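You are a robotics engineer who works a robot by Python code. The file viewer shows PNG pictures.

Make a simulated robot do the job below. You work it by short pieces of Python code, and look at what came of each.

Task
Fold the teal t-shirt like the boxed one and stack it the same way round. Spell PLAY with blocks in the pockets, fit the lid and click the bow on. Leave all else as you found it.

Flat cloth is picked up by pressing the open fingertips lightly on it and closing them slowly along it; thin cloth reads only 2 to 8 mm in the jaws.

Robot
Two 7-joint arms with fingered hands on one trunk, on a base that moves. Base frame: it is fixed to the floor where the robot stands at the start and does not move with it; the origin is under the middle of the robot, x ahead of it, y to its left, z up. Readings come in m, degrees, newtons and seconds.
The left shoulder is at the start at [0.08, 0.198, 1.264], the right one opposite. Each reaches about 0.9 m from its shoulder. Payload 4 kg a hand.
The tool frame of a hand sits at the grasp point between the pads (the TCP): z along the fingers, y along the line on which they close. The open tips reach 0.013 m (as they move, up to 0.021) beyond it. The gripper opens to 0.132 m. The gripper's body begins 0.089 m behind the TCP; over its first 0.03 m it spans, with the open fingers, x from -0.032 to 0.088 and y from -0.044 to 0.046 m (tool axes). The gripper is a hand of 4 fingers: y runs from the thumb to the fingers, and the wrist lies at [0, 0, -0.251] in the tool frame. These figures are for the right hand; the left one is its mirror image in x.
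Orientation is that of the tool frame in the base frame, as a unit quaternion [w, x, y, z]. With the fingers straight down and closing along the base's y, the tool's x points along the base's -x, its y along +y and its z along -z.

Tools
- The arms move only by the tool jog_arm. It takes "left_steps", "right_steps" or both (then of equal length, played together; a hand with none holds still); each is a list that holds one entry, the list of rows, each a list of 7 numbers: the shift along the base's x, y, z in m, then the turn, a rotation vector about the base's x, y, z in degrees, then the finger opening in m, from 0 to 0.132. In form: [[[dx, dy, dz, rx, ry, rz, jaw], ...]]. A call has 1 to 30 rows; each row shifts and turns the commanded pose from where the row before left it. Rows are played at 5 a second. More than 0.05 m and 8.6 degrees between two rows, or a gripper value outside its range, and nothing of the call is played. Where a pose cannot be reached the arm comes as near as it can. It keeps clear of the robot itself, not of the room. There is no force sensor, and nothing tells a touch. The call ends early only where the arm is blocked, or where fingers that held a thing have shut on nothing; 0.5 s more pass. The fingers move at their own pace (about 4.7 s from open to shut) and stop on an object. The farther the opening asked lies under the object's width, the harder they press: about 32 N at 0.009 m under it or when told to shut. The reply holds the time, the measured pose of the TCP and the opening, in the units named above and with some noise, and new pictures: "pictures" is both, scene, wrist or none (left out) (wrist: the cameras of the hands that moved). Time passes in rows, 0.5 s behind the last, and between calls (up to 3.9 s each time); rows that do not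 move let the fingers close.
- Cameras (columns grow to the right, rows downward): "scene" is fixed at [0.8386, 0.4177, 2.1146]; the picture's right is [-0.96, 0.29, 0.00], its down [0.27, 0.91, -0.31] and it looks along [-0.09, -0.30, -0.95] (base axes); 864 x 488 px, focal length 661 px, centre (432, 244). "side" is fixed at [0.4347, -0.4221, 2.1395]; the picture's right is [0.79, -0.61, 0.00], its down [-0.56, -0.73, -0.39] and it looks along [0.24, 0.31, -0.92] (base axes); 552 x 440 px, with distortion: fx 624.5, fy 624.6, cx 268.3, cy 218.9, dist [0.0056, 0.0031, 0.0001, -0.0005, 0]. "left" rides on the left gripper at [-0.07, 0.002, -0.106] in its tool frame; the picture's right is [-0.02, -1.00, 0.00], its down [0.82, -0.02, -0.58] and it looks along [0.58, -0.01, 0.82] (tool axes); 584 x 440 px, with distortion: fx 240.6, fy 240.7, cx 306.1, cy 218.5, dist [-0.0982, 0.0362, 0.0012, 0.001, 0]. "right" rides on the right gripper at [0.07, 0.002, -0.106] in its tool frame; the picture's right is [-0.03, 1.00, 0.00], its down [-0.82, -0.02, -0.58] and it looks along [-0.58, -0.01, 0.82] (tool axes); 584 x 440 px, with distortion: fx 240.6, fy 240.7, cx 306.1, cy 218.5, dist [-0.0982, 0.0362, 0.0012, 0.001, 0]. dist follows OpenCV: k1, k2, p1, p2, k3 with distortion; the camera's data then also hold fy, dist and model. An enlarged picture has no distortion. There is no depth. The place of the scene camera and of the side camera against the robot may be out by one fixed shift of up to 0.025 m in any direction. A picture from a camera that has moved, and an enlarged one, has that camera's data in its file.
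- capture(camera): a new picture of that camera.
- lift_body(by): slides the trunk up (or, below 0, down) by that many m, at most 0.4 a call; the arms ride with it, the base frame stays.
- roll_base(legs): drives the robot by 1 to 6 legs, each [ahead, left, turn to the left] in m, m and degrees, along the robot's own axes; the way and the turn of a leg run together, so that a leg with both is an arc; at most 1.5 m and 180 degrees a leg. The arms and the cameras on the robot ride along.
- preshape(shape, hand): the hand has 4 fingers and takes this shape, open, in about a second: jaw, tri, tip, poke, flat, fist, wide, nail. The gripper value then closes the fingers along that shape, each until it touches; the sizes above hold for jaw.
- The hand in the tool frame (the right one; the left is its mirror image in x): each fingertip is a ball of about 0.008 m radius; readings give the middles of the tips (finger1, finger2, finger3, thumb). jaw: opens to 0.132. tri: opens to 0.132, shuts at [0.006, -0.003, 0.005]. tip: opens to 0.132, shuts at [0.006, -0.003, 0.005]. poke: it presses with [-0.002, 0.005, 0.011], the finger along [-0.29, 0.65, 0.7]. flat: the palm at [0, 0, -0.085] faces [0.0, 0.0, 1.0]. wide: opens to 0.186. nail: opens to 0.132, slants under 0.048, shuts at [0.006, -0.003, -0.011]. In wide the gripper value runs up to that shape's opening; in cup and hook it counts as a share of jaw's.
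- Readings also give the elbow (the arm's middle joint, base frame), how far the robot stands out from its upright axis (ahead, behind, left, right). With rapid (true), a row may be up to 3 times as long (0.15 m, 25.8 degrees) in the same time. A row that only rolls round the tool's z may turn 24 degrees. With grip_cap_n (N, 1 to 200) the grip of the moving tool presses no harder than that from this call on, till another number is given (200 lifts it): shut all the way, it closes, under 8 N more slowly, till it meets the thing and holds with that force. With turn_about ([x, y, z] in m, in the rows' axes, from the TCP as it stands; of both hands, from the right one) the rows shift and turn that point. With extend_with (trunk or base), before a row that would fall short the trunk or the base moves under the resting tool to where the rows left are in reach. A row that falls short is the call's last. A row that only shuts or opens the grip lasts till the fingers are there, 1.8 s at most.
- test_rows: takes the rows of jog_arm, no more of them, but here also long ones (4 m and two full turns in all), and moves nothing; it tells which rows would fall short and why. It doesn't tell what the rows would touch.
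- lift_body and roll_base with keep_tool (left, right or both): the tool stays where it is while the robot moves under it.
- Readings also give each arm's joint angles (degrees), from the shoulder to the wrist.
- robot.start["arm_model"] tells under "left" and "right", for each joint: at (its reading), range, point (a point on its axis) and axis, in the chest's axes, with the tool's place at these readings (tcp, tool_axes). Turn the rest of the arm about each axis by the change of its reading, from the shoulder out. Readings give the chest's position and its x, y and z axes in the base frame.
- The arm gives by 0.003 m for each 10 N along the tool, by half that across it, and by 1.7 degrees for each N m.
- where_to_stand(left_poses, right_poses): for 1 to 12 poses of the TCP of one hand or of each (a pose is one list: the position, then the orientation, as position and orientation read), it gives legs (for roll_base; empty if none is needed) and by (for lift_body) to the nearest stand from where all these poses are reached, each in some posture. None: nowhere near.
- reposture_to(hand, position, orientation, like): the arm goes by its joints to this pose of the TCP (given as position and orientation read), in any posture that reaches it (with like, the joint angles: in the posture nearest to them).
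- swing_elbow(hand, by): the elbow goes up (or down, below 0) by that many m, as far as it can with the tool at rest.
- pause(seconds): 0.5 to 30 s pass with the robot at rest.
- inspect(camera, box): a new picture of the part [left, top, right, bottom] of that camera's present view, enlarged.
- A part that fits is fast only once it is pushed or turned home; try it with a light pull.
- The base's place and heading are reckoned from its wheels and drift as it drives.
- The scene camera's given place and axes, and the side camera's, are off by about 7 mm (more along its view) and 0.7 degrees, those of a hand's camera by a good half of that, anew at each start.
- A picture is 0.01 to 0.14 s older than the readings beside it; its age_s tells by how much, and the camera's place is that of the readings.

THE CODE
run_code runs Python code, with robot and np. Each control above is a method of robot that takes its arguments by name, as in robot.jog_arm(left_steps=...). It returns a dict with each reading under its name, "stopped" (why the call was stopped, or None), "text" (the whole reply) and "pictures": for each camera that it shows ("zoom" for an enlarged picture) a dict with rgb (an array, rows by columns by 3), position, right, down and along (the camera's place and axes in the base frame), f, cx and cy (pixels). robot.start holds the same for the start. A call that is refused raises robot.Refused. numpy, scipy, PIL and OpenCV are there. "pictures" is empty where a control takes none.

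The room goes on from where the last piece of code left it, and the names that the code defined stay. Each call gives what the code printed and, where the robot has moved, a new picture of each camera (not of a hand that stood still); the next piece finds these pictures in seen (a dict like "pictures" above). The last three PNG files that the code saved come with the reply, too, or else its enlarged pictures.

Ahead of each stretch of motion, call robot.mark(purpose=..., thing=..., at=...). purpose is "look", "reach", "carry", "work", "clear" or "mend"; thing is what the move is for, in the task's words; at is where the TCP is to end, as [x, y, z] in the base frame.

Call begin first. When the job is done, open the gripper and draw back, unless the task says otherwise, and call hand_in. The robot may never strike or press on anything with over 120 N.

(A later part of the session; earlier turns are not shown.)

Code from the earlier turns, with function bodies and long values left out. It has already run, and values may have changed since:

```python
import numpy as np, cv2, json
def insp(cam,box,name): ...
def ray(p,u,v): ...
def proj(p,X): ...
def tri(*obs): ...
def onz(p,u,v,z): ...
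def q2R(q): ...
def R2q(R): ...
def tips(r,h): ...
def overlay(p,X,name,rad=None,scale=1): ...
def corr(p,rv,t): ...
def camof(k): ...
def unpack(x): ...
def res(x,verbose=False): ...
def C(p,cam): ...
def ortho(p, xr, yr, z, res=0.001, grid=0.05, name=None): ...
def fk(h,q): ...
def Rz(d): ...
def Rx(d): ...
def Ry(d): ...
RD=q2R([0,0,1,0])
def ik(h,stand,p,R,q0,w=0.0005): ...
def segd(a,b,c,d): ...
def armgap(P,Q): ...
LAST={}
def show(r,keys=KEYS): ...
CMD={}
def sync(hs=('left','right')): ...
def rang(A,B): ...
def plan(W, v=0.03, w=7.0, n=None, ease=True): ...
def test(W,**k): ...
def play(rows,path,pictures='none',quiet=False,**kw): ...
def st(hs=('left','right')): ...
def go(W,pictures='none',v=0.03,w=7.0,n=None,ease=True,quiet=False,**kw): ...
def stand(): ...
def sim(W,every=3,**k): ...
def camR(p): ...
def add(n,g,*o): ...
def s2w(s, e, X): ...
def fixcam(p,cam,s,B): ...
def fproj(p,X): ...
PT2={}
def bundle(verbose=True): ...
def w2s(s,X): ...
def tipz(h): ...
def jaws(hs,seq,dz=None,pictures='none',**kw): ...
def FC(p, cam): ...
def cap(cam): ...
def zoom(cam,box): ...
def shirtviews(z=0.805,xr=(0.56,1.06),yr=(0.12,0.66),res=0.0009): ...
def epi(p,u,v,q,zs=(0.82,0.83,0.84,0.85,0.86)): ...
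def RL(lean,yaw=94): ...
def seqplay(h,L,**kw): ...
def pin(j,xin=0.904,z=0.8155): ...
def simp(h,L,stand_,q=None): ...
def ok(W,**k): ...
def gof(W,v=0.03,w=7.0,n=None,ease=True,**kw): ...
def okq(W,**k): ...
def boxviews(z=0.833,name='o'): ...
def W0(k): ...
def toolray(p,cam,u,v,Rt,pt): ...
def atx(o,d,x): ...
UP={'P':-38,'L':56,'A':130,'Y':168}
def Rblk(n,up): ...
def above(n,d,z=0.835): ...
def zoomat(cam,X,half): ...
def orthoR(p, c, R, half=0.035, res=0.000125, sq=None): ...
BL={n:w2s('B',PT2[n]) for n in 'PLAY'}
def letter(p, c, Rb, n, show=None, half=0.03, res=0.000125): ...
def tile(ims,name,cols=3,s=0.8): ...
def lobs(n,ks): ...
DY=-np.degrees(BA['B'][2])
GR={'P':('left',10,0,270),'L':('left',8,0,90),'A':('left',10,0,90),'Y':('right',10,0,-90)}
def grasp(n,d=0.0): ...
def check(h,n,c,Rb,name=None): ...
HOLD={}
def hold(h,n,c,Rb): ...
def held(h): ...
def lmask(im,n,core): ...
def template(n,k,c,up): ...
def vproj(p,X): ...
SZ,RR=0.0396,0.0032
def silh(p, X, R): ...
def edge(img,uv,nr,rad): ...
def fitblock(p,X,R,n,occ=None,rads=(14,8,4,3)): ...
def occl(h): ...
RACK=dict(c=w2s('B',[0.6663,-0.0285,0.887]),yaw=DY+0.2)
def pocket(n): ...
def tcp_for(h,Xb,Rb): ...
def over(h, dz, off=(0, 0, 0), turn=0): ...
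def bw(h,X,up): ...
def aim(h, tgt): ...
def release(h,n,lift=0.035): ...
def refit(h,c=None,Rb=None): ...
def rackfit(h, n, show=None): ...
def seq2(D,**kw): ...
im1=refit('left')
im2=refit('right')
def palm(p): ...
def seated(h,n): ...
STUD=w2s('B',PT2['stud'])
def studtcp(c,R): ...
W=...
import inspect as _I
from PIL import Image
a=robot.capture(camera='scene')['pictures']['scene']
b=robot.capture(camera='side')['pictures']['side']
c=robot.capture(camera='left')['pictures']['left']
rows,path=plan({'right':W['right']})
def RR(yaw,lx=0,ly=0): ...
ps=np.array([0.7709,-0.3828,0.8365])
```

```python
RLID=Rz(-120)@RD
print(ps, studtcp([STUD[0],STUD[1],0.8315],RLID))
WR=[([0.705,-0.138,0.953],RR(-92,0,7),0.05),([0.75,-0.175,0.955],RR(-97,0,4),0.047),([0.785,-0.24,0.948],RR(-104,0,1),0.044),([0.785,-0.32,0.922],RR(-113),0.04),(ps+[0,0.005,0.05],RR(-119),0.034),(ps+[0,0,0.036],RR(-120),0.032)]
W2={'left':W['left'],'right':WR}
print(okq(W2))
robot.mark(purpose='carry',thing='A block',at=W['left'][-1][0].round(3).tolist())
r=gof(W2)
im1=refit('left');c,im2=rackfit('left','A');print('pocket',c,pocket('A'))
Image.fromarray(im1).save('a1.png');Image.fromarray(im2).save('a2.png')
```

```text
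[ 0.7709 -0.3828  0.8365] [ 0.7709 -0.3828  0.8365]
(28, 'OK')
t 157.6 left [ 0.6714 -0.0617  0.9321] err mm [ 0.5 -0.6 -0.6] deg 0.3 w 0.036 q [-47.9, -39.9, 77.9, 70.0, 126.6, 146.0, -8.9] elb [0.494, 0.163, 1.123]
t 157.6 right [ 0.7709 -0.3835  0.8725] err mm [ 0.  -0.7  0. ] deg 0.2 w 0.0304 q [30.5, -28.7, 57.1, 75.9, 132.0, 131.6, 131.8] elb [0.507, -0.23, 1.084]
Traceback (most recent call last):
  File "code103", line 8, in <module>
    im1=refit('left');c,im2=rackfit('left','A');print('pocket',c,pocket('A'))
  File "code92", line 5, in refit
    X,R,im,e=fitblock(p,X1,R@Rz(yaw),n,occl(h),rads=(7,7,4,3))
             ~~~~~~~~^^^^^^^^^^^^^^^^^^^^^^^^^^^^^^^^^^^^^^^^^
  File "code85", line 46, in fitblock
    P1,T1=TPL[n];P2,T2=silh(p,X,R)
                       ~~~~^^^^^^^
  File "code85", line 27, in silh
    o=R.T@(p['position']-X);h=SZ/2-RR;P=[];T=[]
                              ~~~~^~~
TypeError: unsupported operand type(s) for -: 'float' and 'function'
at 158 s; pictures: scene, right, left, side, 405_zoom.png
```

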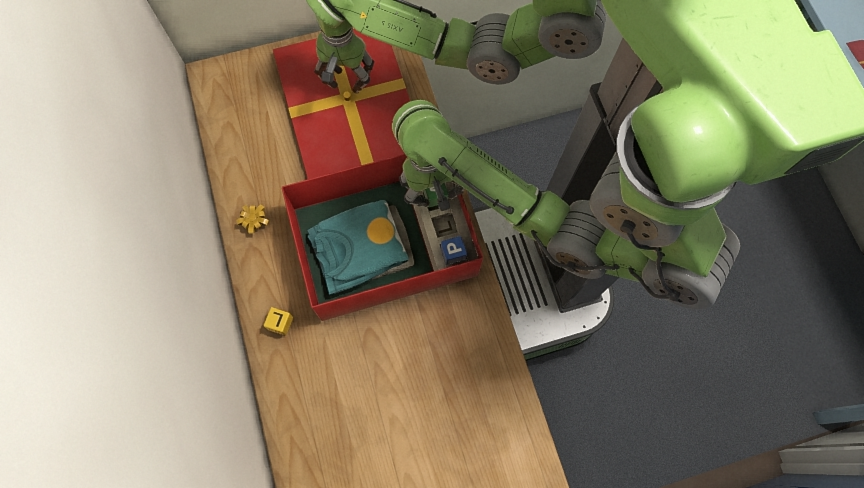

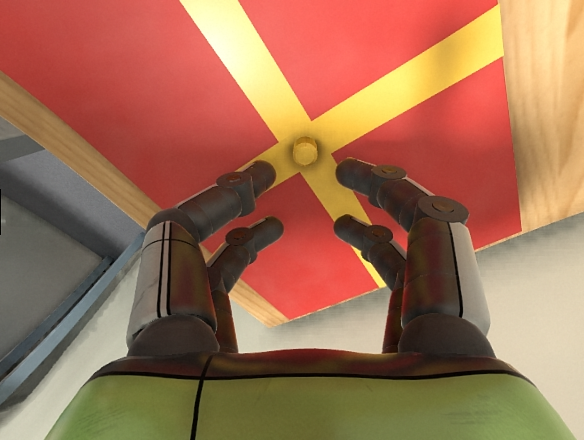

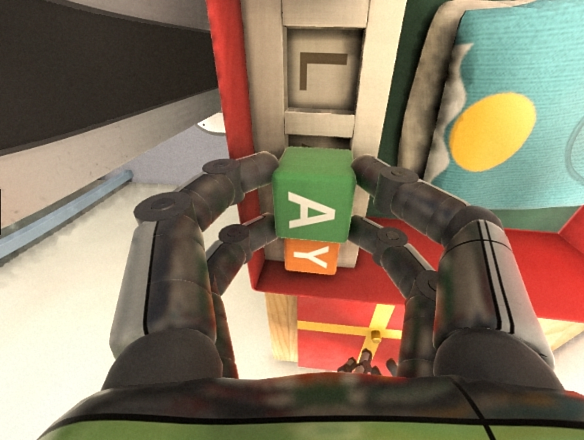

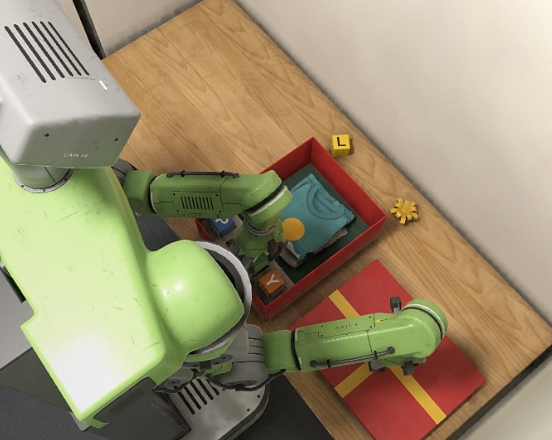

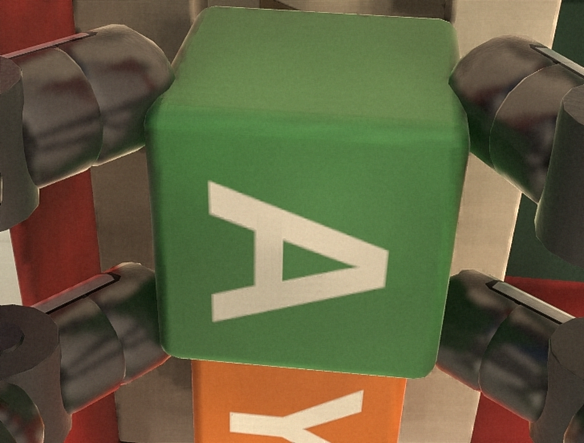

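```python
RY=RR;RR=0.0032
im1=refit('left');c,im2=rackfit('left','A');print('pocket',c,pocket('A'))
Image.fromarray(im1).save('a1.png');Image.fromarray(im2).save('a2.png')
print(RACK, SZ)
```

```text
A top [ 0.6717 -0.0605  0.9397] bottom [ 0.6718 -0.0603  0.9001] up 0.6 tilt in block axes [-0.2 -0.3] res 0.29
pocket [ 0.67   -0.0602  0.885 ] [ 0.67   -0.0608  0.885 ]
{'c': array([ 0.67  , -0.0323,  0.885 ]), 'yaw': 0.1} 0.0396
at 158 s; pictures: a1.png, a2.png
```

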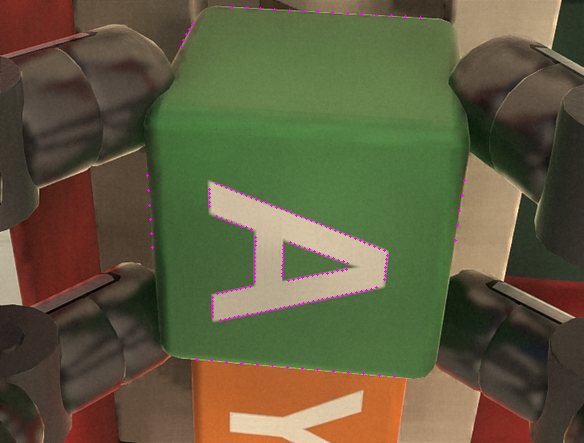

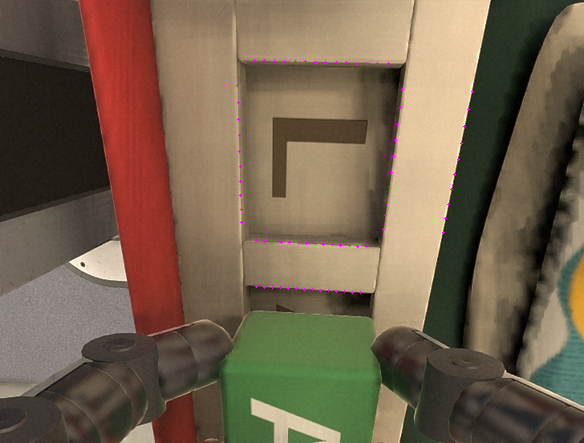

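```python
p0,R0,_=CMD['left']
d=np.array([-0.0015,0.0001,0])
R1=Rz(-0.4)@R0
robot.mark(purpose='carry',thing='A block',at=(p0+d+[0,0,-0.020]).round(3).tolist())
r=seqplay('left',[(p0+d*0.7+[0,0,-0.004],R1,0),(p0+d+[0,0,-0.009],R1,0),(p0+d+[0,0,-0.013],R1,0),(p0+d+[0,0,-0.017],R1,0),(p0+d+[0,0,-0.020],R1,0)])
im1=refit('left');c,im2=rackfit('left','A');print('pocket',c,pocket('A'))
Image.fromarray(im1).save('a1.png');Image.fromarray(im2).save('a2.png')
```

```text
t 158.9 left [ 0.6698 -0.0619  0.9127] err mm [ 0.4 -0.9 -0. ] deg 0.2 w 0.036 q [-48.1, -38.2, 73.2, 71.2, 129.4, 142.3, -6.5] elb [0.493, 0.165, 1.113]
A top [ 0.6699 -0.0603  0.9207] bottom [ 0.6702 -0.0601  0.8811] up 0.2 tilt in block axes [-0.4 -0.2] res 0.04
pocket [ 0.6699 -0.0603  0.885 ] [ 0.67   -0.0608  0.885 ]
at 159 s; pictures: scene, left, side, a1.png, a2.png
```

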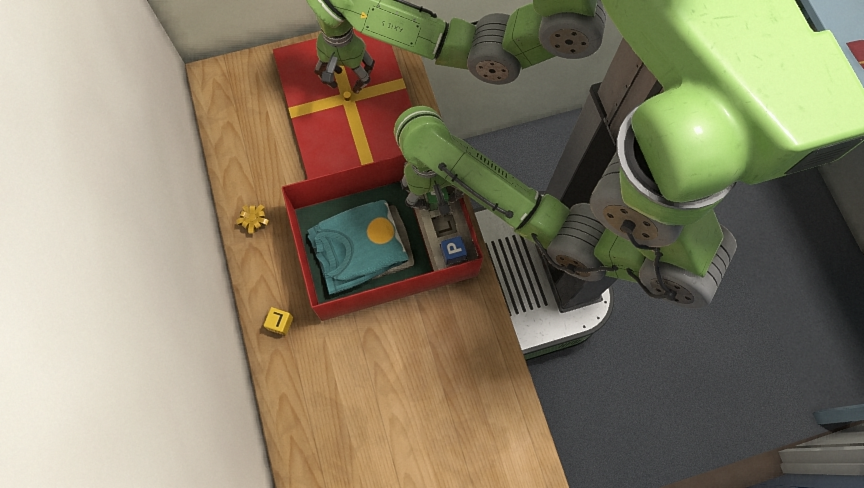

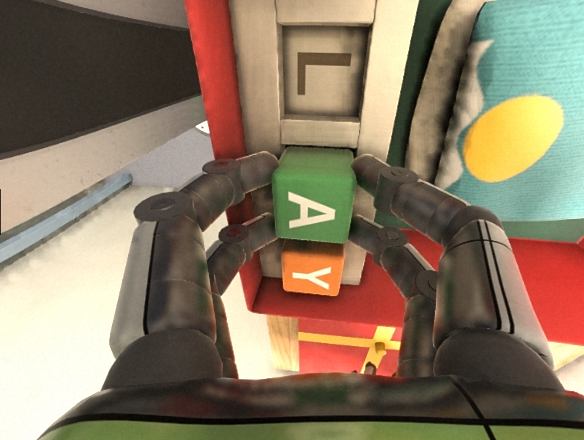

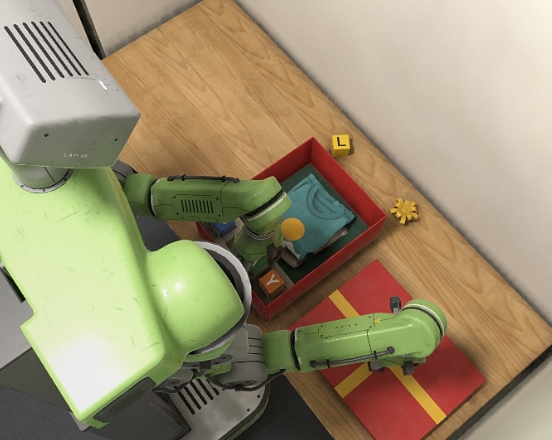

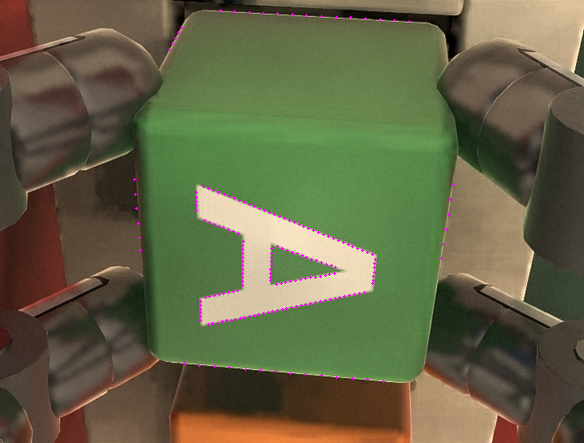

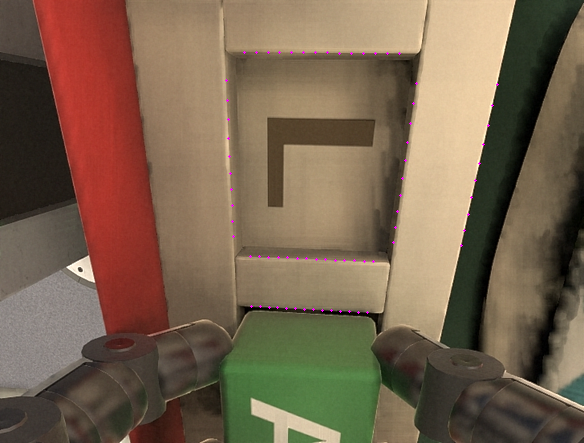

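```python
r=release('left','A')
im=seated('left','A');Image.fromarray(im).save('a1.png')
p=FC(cap('scene'),'sc')
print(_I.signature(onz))
for uv in [(234,355),(238,340),(240,372)]: print(onz(p,uv,1.13))
print(grasp('L'),Rblk('L',UP['L']).round(3), grasp('L')-Rblk('L',UP['L'])[:,2]*0.251)
```

```text
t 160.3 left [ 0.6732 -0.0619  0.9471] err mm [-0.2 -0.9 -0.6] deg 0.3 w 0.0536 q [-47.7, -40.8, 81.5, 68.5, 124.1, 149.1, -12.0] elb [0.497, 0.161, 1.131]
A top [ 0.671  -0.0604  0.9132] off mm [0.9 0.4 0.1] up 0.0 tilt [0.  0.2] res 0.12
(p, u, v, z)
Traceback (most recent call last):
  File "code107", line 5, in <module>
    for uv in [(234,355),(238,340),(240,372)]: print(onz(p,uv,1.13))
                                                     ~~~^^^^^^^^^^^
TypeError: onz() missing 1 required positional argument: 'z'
at 160 s; pictures: scene, left, side, a1.png
```

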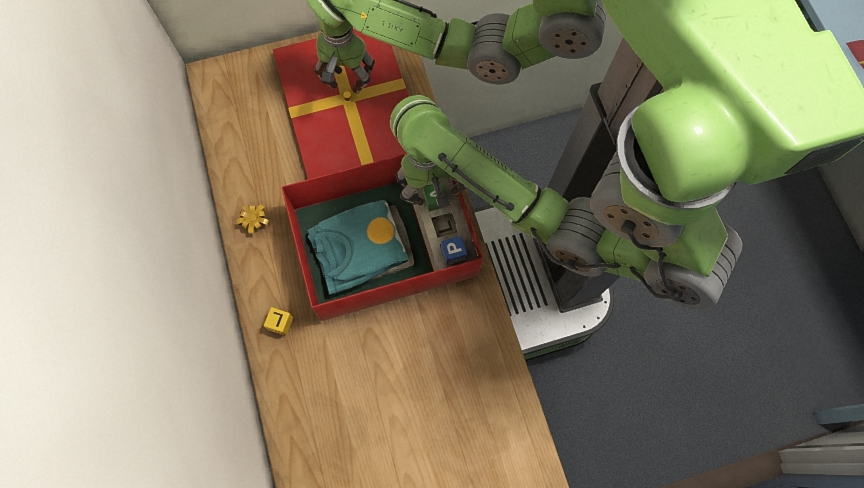

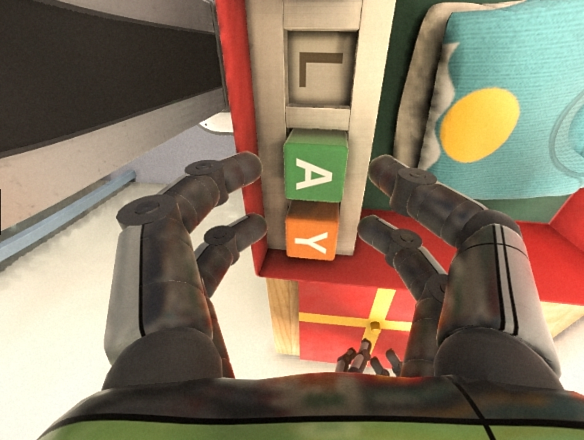

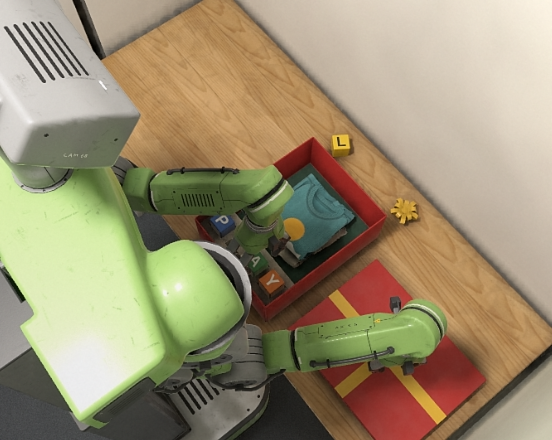

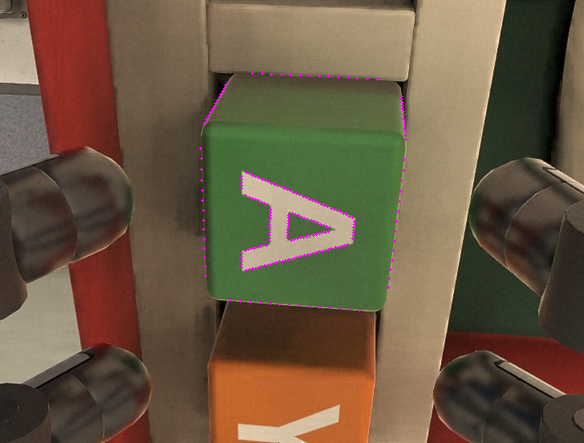

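```python
for uv in [(234,355),(238,340),(240,372)]: print(onz(p,*uv,1.13))
gL=grasp('L');RL=Rblk('L',UP['L'])
print(gL,RL.round(3), 'wrist',gL-RL[:,2]*0.251, GR)
# wall foot from the scene picture
for uv in [(187,63),(230,270),(272,485)]: print('table edge',onz(p,*uv,0.8005))
WL={'left':[([0.72,-0.045,0.953],Rblk('L',5),0.054),([0.88,0.02,0.955],Rblk('L',30),0.053),([0.99,0.064,0.945],Rblk('L',50),0.053),(grasp('L',0.062)+[-0.003,0,0],RL,0.053),(grasp('L',0.035),RL,0.053)]}
print(okq(WL));sim(WL)
```

```text
[1.0551 0.1873 1.13  ]
[1.0452 0.1674 1.13  ]
[1.0515 0.2138 1.13  ]
[1.0317 0.0762 0.8345] [[ 0.827 -0.556 -0.078]
 [-0.562 -0.819 -0.115]
 [ 0.     0.139 -0.99 ]] wrist [1.0513 0.1051 1.0831] {'P': ('left', 10, 0, 270), 'L': ('left', 8, 0, 90), 'A': ('left', 8, 0, 90), 'Y': ('right', 10, 0, -90)}
table edge [ 1.1049 -0.5672  0.8005]
table edge [ 1.1054 -0.0606  0.8005]
table edge [1.1105 0.3654 0.8005]
(17, 'OK')
0 l [-48. -41.  82.  68. 124. 149. -13.] e0.000/0.0 elb[0.5  0.16 1.13] gap 0.133
3 l [-37. -33.  83.  58. 123. 151. -17.] e0.000/0.0 elb[0.53 0.14 1.14] gap 0.182
6 l [-27. -19.  77.  51. 124. 150. -15.] e0.000/0.0 elb[0.57 0.13 1.14] gap 0.242
9 l [-18.  -2.  65.  44. 127. 147.  -8.] e0.000/0.0 elb[0.63 0.13 1.15] gap 0.250
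12 l [-11.  18.  47.  38. 135. 137.   6.] e0.000/0.0 elb[0.69 0.14 1.16] gap 0.253
15 l [ -8.  38.  23.  30. 148. 116.  24.] e0.000/0.0 elb[0.74 0.15 1.18] gap 0.264
17 l [ -8.  44.  14.  26. 153. 107.  29.] e0.000/0.0 elb[0.75 0.14 1.18] gap 0.266
at 160 s; pictures: scene, side
```

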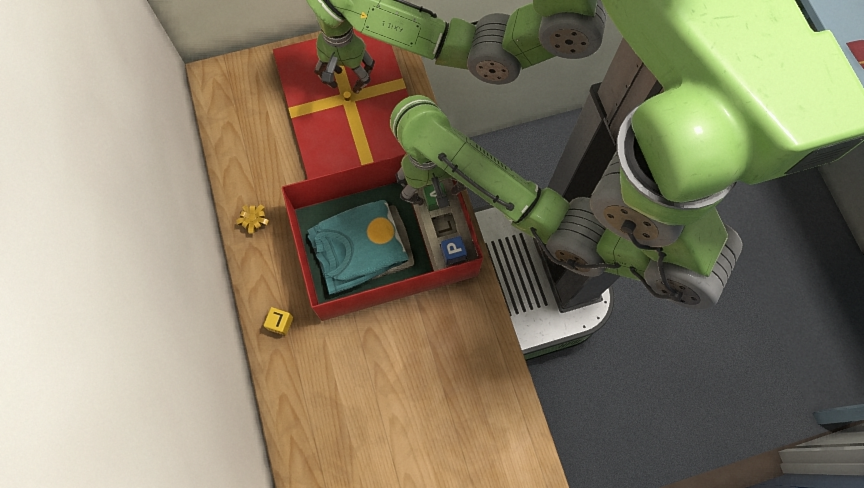

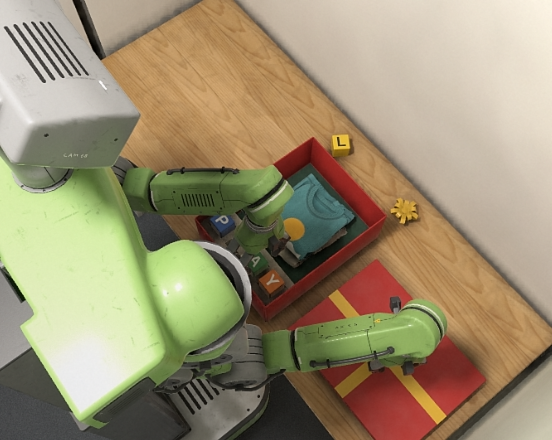

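```python
robot.mark(purpose='reach',thing='L block',at=gL.round(3).tolist())
r=gof(WL)
X,yaw,im,p=check('left','L',BL['L'],Rz(UP['L']+DY));print(X,yaw,BL['L'],UP['L'],DY)
Image.fromarray(im).save('a1.png')
```

```text
t 164.2 left [1.032  0.0759 0.8684] err mm [ 0.3 -0.3 -1.1] deg 0.3 w 0.0539 q [-7.8, 42.2, 14.5, 29.2, 152.5, 108.3, 28.6] elb [0.749, 0.145, 1.177]
[1.0314 0.0754 0.8405] -0.052361354 [1.0313 0.0757 0.8405] 55.9 -0.0761771395842703
at 164 s; pictures: scene, left, side, a1.png
```

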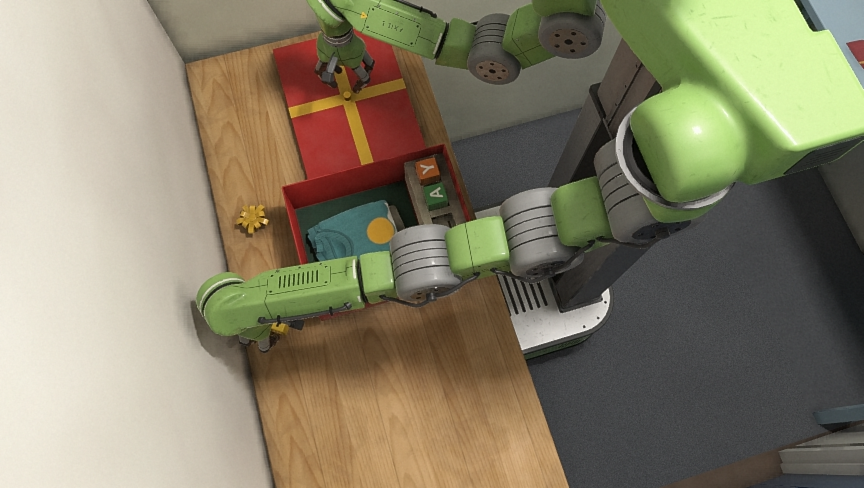

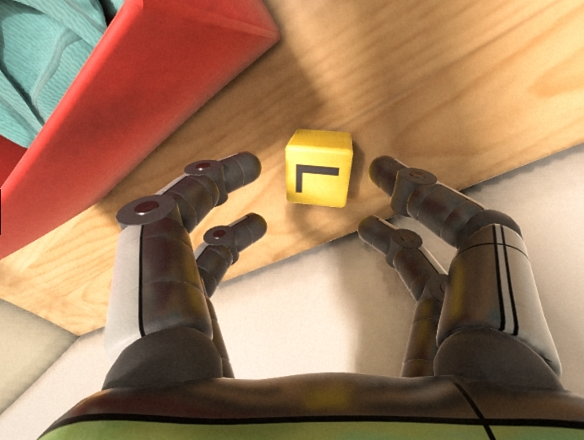

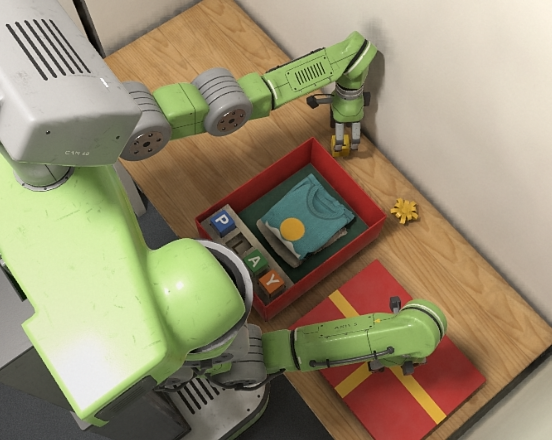

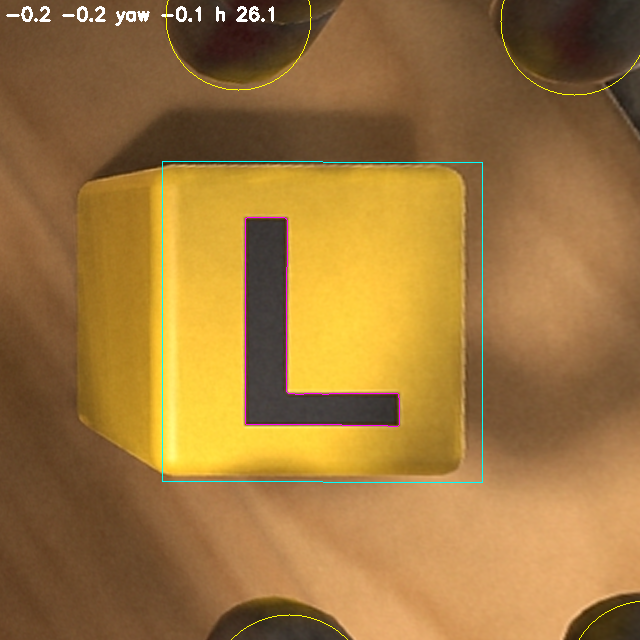

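```python
g=gL+[0,0,0.0008]
r=seqplay('left',[(g+[0,0,0.024],None,0.053),(g+[0,0,0.012],None,0.052),(g+[0,0,0.004],None,0.051),(g,None,0.050)])
r=jaws(('left',),[0.0])
im=hold('left','L',BL['L'],Rz(UP['L']+DY));im2=refit('left')
Image.fromarray(im).save('a1.png');Image.fromarray(im2).save('a2.png')
```

```text
t 166.1 left [1.0313 0.0759 0.8337] err mm [-0.4 -0.3 -1.6] deg 0.4 w 0.0508 q [-7.8, 47.7, 8.5, 21.3, 157.8, 96.9, 32.8] elb [0.76, 0.144, 1.186]
t 167.5 left [1.0315 0.0759 0.834 ] err mm [-0.2 -0.3 -1.3] deg 0.4 w 0.0367 q [-7.8, 47.8, 8.4, 21.3, 157.8, 96.9, 32.8] elb [0.76, 0.144, 1.186]
Traceback (most recent call last):
  File "code110", line 4, in <module>
    im=hold('left','L',BL['L'],Rz(UP['L']+DY));im2=refit('left')
  File "code84", line 7, in hold
    HOLD[h]=(n,Rt.T@(X-pt),Rt.T@Rb@Rz(yaw));print(n,X,round(float(yaw),2),'tips',((tips(LAST,h)-X)@Rb@Rz(yaw)*1000).round(1).tolist());return im
                     ~^~~
TypeError: unsupported operand type(s) for -: 'NoneType' and 'float'
at 168 s; pictures: scene, left, side, 430_zoom.png
```

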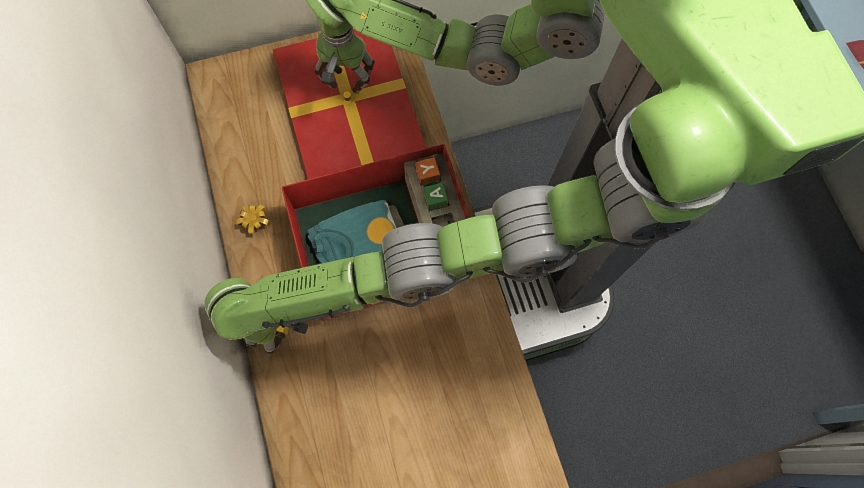

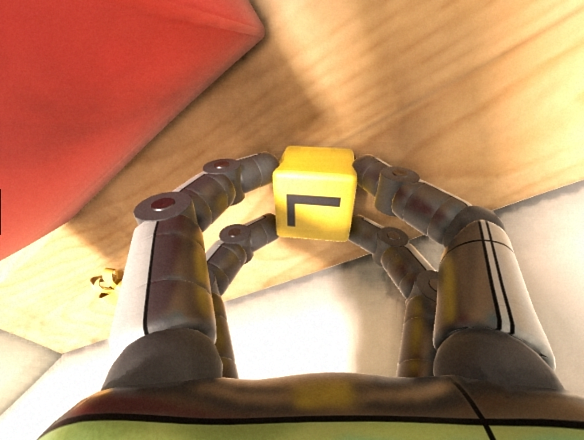

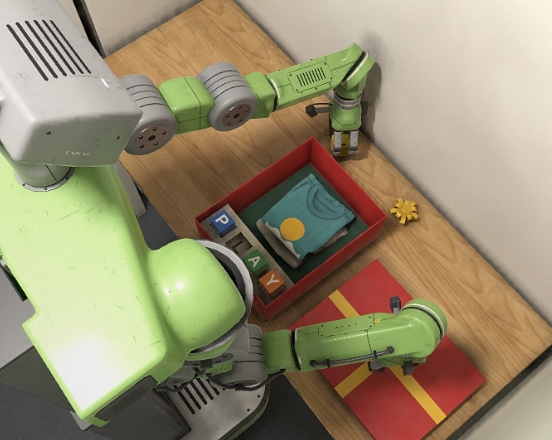

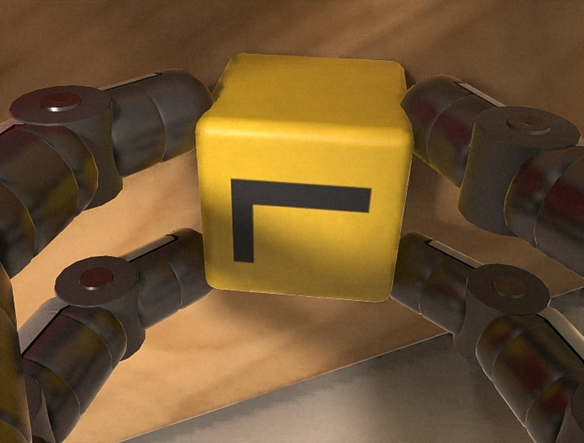

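```python
def refit2(h,n,X=None,R=None):
    if X is None: X,R=held(h)
    p=FC(zoomat(h,X-R[:,2]*0.01,75),h[0])
    X,R,im,e=fitblock(p,X,R,n,occl(h),rads=(12,9,7,4,3))
    Rt=q2R(LAST[h+'_orientation']);HOLD[h]=(n,Rt.T@(X-np.array(LAST[h+'_position'])),Rt.T@R)
    up=np.degrees(np.arctan2(R[1,0],R[0,0]))
    print(n,'top',X,'bottom',X-R[:,2]*SZ,'up %.1f'%up,'tilt in block axes',np.degrees(Rz(up).T@R[:,2])[:2].round(1),'res %.2f'%e);return im
im=refit2('left','L',np.array([1.0314,0.0754,0.8405]),Rz(55.8));Image.fromarray(im).save('a1.png');print(HOLD['left'])
WL={'left':[bw('left',[1.0314,0.0754,0.875],55.8),bw('left',[1.025,0.073,0.945],52),bw('left',[0.985,0.064,0.976],42),bw('left',[0.88,0.04,0.975],22),bw('left',[0.75,0.01,0.974],5),over('left',0.04,(0.006,0.002,0)),over('left',0.016)]}
print(okq(WL));sim(WL)
rows,path=plan(WL)
for p_,R_ in zip(path['left'][0],path['left'][1]): print((p_+R_@HOLD['left'][1]-[0,0,SZ]).round(3),end=' ')
```

```text
L top [1.0319 0.0766 0.8408] bottom [1.0304 0.0762 0.8012] up 56.4 tilt in block axes [ 1.7 -1.5] res 0.27
('L', array([-0.    ,  0.0002, -0.0068]), array([[-0.0053, -0.9995,  0.0306],
       [-0.9943,  0.0085,  0.1066],
       [-0.1068, -0.0299, -0.9938]]))
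(20, 'OK')
0 l [ -8.  51.   6.  20. 158.  96.  33.] e0.000/0.0 elb[0.77 0.14 1.19] gap 0.268
3 l [ -9.  35.  27.  29. 149. 113.  25.] e0.000/0.0 elb[0.74 0.14 1.18] gap 0.263
6 l [-10.  22.  50.  29. 139. 130.   8.] e0.000/0.0 elb[0.71 0.14 1.19] gap 0.256
9 l [-14.  -0.  71.  34. 133. 139.  -8.] e0.000/0.0 elb[0.65 0.14 1.17] gap 0.251
12 l [-20. -22.  86.  42. 129. 143. -18.] e0.000/0.0 elb[0.58 0.15 1.17] gap 0.248
15 l [-28. -41.  94.  55. 128. 145. -22.] e0.000/0.0 elb[0.52 0.16 1.16] gap 0.242
18 l [-38. -57.  92.  73. 129. 144. -17.] e0.000/0.0 elb[0.47 0.19 1.15] gap 0.185
20 l [-40. -56.  86.  75. 132. 139. -13.] e0.000/0.0 elb[0.46 0.2  1.14] gap 0.179
[1.032 0.077 0.802] [1.032 0.076 0.813] [1.031 0.075 0.835] [1.03  0.075 0.863] [1.028 0.074 0.891] [1.021 0.072 0.913] [0.999 0.067 0.933] [0.974 0.061 0.936] [0.948 0.056 0.936] [0.921 0.05  0.936] [0.894 0.043 0.936] [0.868 0.037 0.935] [0.841 0.031 0.935] [0.815 0.024 0.935] [0.789 0.018 0.935] [0.763 0.012 0.935] [0.735 0.007 0.934] [0.703 0.003 0.932] [ 0.68  -0.001  0.927] [ 0.672 -0.003  0.914] [ 0.67  -0.004  0.901]
at 168 s; pictures: scene, side, a1.png
```

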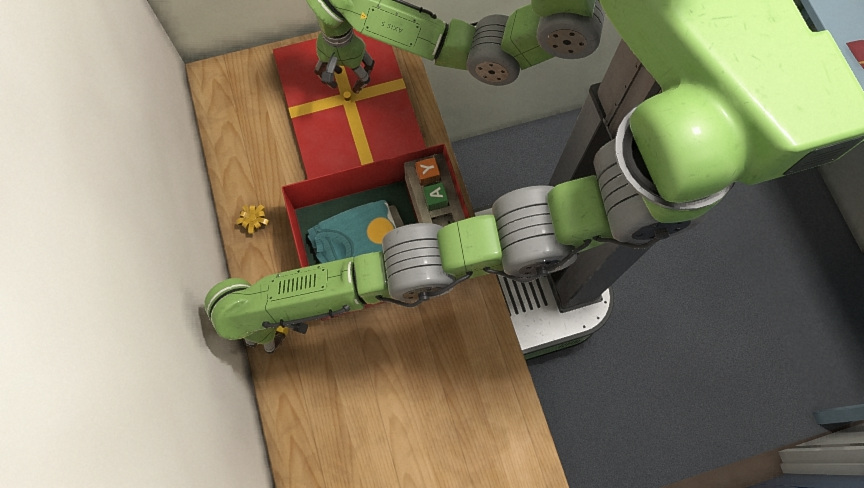

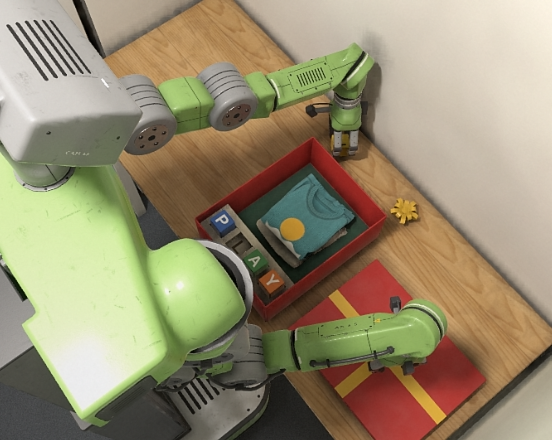

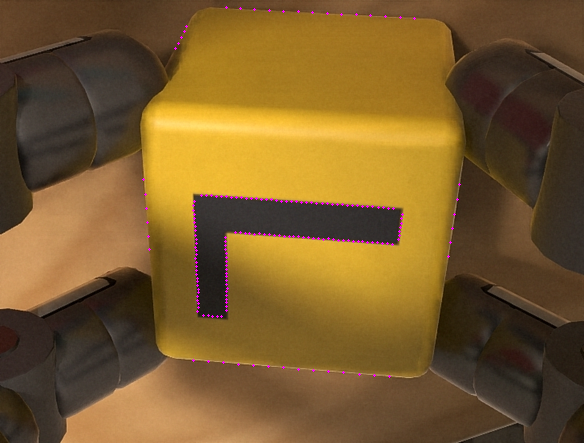

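```python
robot.mark(purpose='carry',thing='L block',at=WL['left'][-1][0].round(3).tolist())
r=gof(WL)
im1=refit2('left','L');Image.fromarray(im1).save('a1.png')
c,im2=rackfit('left','L');print('pocket',c,pocket('L'));Image.fromarray(im2).save('a2.png')
im3=seated('left','P');Image.fromarray(im3).save('a3.png')
```

```text
t 171.9 left [ 0.6691 -0.0046  0.934 ] err mm [-0.3 -0.6  0.2] deg 0.6 w 0.0367 q [-39.3, -50.5, 77.3, 81.4, 127.6, 145.7, -17.0] elb [0.462, 0.195, 1.123]
L top [ 0.6698 -0.0035  0.9408] bottom [ 0.6697 -0.0037  0.9012] up 0.7 tilt in block axes [0.2 0.2] res 0.29
pocket [ 0.6698 -0.0033  0.885 ] [ 0.67   -0.0038  0.885 ]
P top [0.6701 0.0538 0.9129] off mm [ 0.3  0.6 -0.2] up 0.3 tilt [ 2.1 -3.3] res 0.28
at 172 s; pictures: scene, left, side, a1.png, a2.png, a3.png
```

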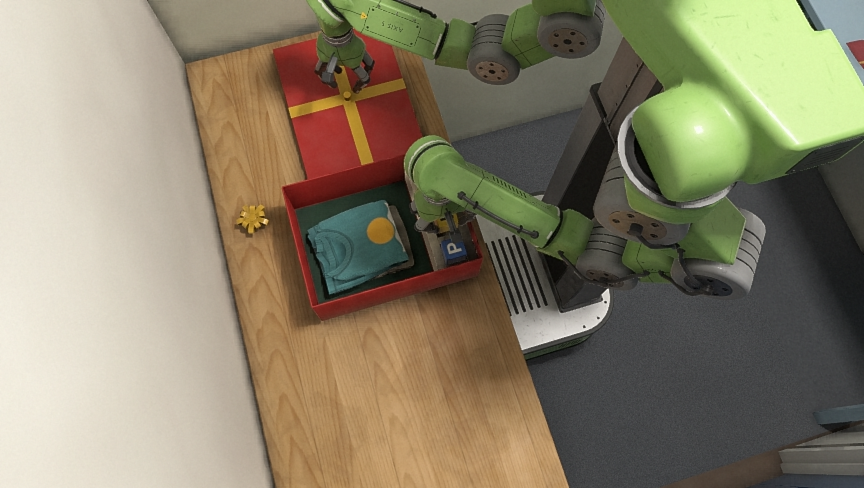

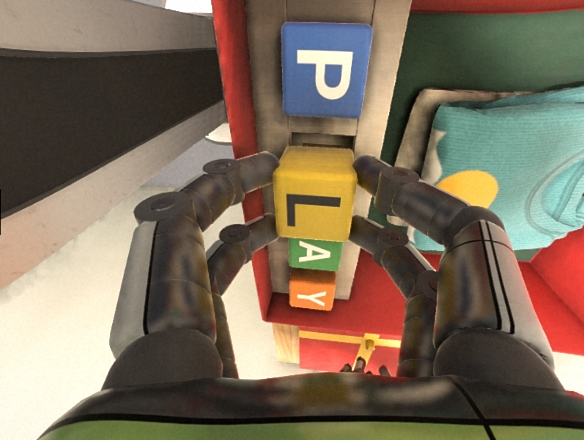

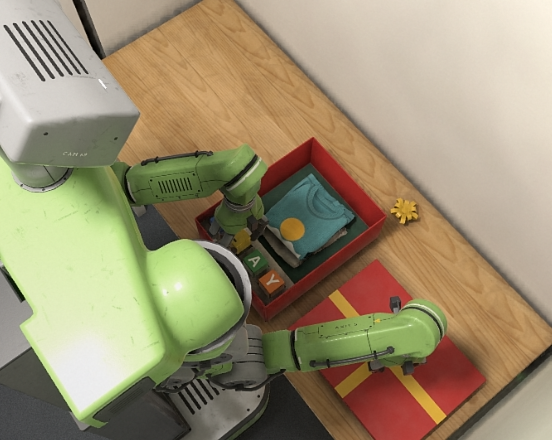

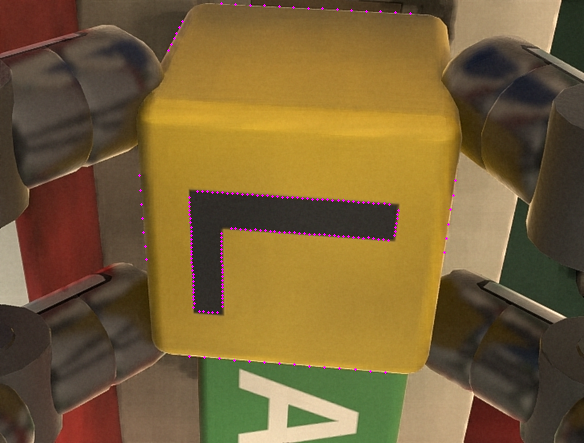

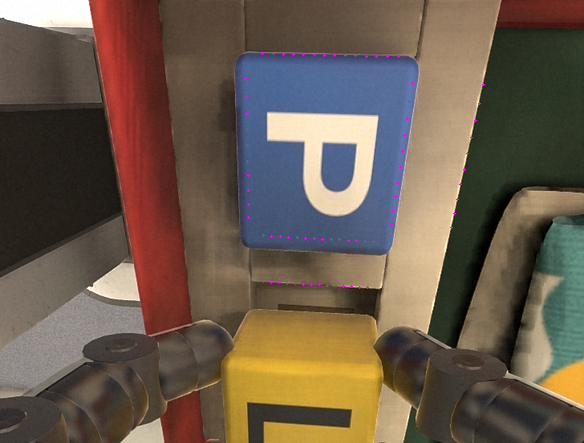

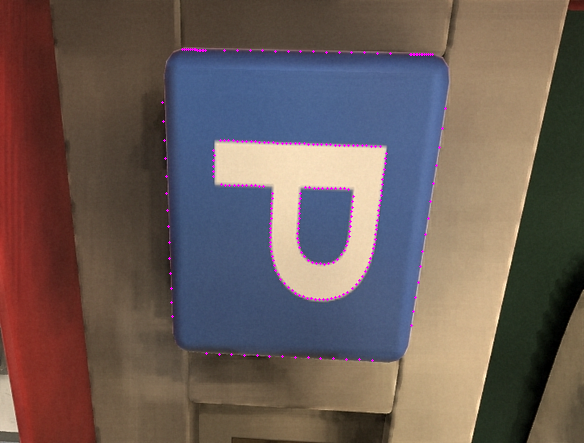

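```python
p0,R0,_=CMD['left']
d=np.array([0.0003,0.0003,0])
R1=Rz(-0.4)@R0
robot.mark(purpose='carry',thing='L block',at=(p0+d+[0,0,-0.021]).round(3).tolist())
r=seqplay('left',[(p0+d*0.7+[0,0,-0.004],R1,0),(p0+d+[0,0,-0.009],R1,0),(p0+d+[0,0,-0.014],R1,0),(p0+d+[0,0,-0.018],R1,0),(p0+d+[0,0,-0.021],R1,0)])
im1=refit2('left','L');c,im2=rackfit('left','L');print('pocket',c,pocket('L'))
Image.fromarray(im1).save('a1.png');Image.fromarray(im2).save('a2.png')
```

```text
t 173.2 left [ 0.6691 -0.0044  0.9134] err mm [-0.6 -0.7  0.6] deg 0.5 w 0.0367 q [-39.4, -48.1, 72.0, 82.4, 130.7, 141.4, -14.4] elb [0.46, 0.196, 1.112]
L top [ 0.6698 -0.0032  0.92  ] bottom [ 0.6699 -0.0034  0.8804] up 0.1 tilt in block axes [-0.   0.2] res 0.30
pocket [ 0.6695 -0.003   0.885 ] [ 0.67   -0.0038  0.885 ]
at 173 s; pictures: scene, left, side, a1.png, a2.png
```

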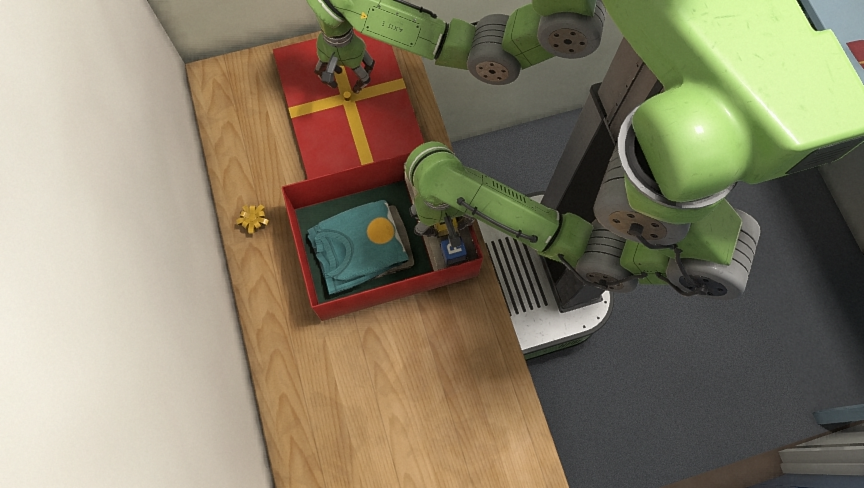

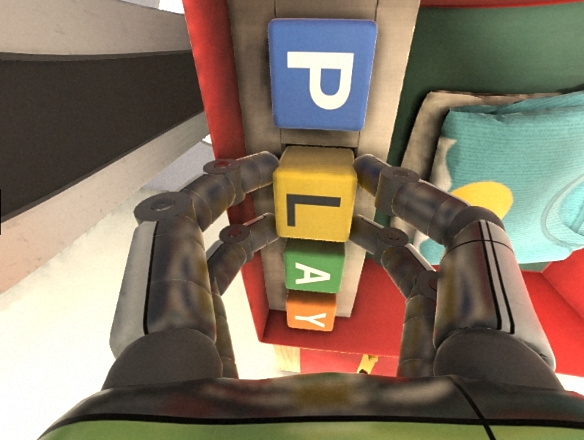

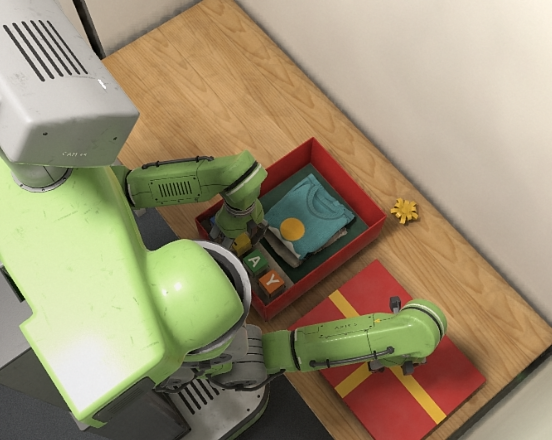

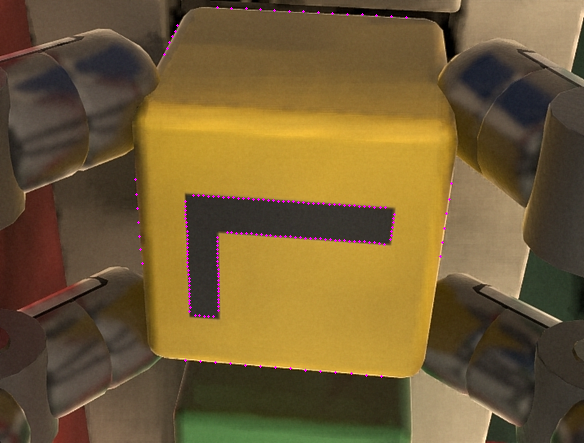

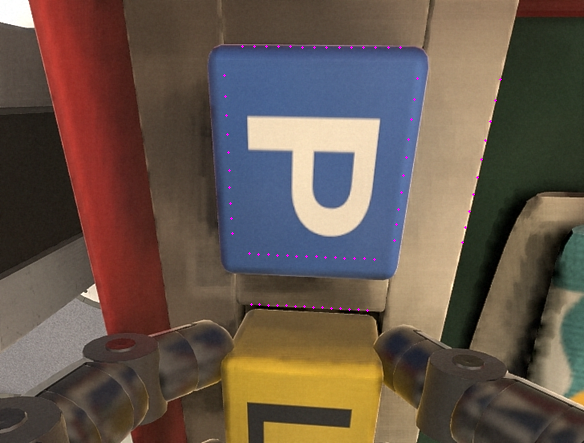

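```python
r=release('left','L')
ims=[]
for n in 'PLAY':
    c=pocket(n)+[0,0,SZ-0.0115];p=FC(zoomat('left',c,90),'l')
    try:
        X,R,im,e=fitblock(p,c,Rz(0),n,occl('left'),rads=(12,9,7,4,3))
        print(n,X,((X-c)*1000).round(1),'up %.1f'%np.degrees(np.arctan2(R[1,0],R[0,0])),np.degrees(R[:2,2]).round(1),e);ims.append(im)
    except Exception as ex: print(n,ex)
Image.fromarray(ims[1]).save('a1.png')
insp('scene',[270,130,500,330],'a2');insp('side',[180,120,400,330],'a3')
```

```text
t 175.1 left [ 0.6732 -0.0041  0.9478] err mm [-0.5 -0.4 -0. ] deg 0.5 w 0.0536 q [-38.8, -51.4, 80.7, 80.4, 125.3, 148.4, -20.2] elb [0.464, 0.192, 1.13]
P [0.67   0.054  0.9134] [0.2 0.8 0.3] up 0.2 [ 0.7 -3.4] 0.2829010359423757
L [ 0.6706 -0.0039  0.9121] [ 0.6 -0.1 -1. ] up 0.2 [ 0.3 -0.3] 0.30568565188647223
A [ 0.671 -0.062  0.911] [ 1.  -1.2 -2.1] up -0.2 [0.3 1.5] 0.207579085761832
Y [ 0.6707 -0.1157  0.9132] [0.6 2.1 0.1] up 0.3 [-0.7 -0.5] 0.24088346829498017
at 175 s; pictures: scene, left, side, a1.png, a2.png, a3.png
```

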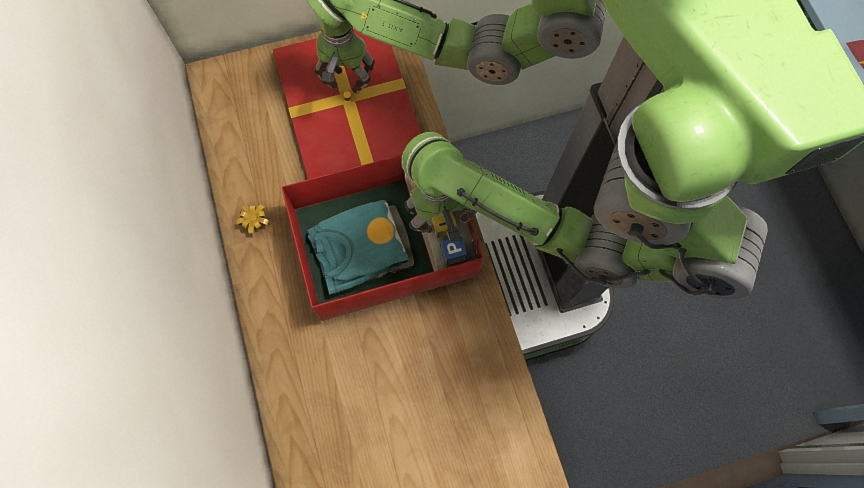

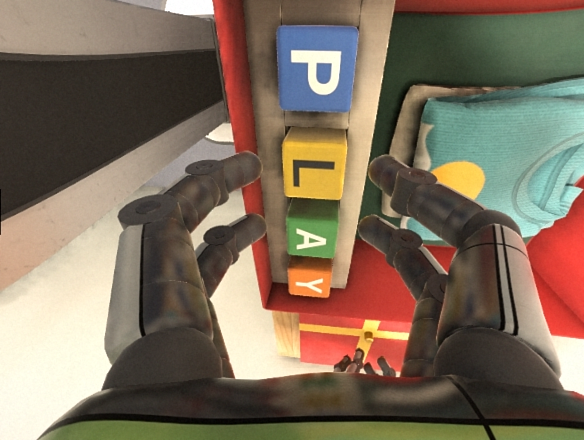

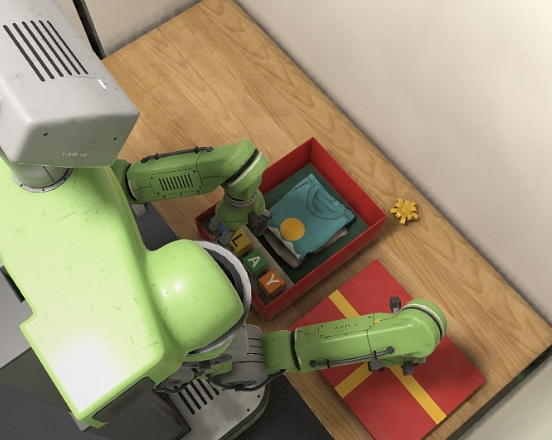

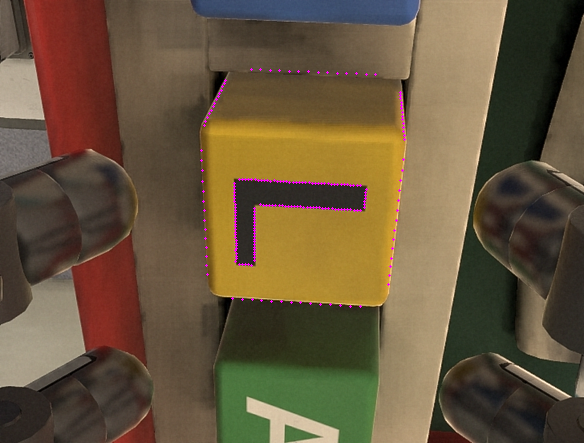

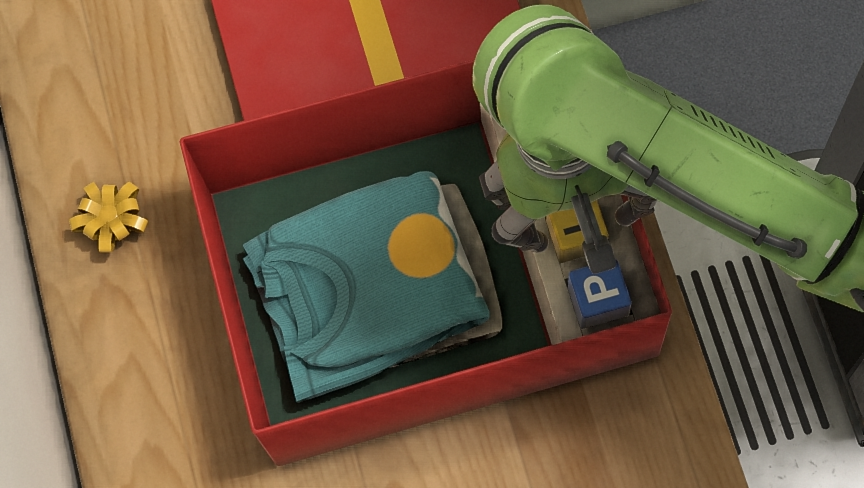

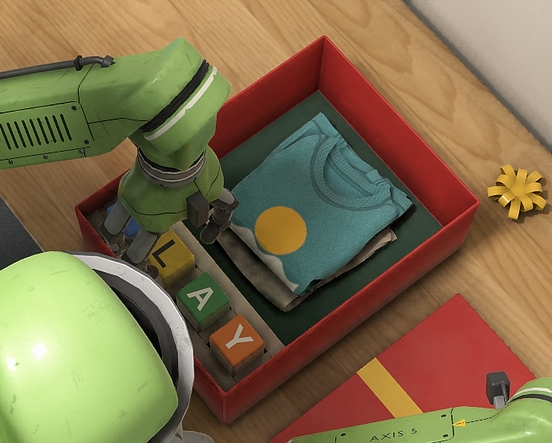

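```python
S=np.array([STUD[0],STUD[1],0.836])
p=FC(zoomat('right',S,55),'r');Image.fromarray(p['rgb']).save('a1.png');PST=p
print(proj(p,S),proj(p,S-[0,0,0.014]))
B0=np.array([1.036,-0.149,0.815])
pb1=FC(zoomat('scene',B0,40),'sc');pb2=FC(zoomat('side',B0,36),'sd')
Image.fromarray(pb1['rgb']).save('a2.png');Image.fromarray(pb2['rgb']).save('a3.png')
print({k:(np.round(w2s('B',v),4)) for k,v in PT2.items() if k[0] in 'lb'})
```

```text
[[292.3835 228.0705]] [[291.4863 190.347 ]]
{'bFL': array([0.9514, 0.0934, 0.92  ]), 'bFR': array([ 0.9532, -0.1542,  0.9191]), 'bNR': array([ 0.6257, -0.1552,  0.9196]), 'bNL': array([0.6256, 0.0926, 0.9196]), 'bNRb': array([ 0.6268, -0.155 ,  0.7999]), 'bNLb': array([0.6246, 0.0926, 0.7997]), 'lFR': array([ 0.9106, -0.5359,  0.8211]), 'lNR': array([ 0.6525, -0.5359,  0.8221]), 'lNL': array([ 0.6486, -0.1983,  0.8214]), 'lNLb': array([ 0.6495, -0.1984,  0.8001]), 'bow': array([ 1.0357, -0.1482,  0.8265]), 'lFL': array([ 0.9059, -0.1963,  0.8217]), 'bFLb': array([0.9531, 0.0925, 0.8002])}
at 175 s; pictures: a1.png, a2.png, a3.png
```

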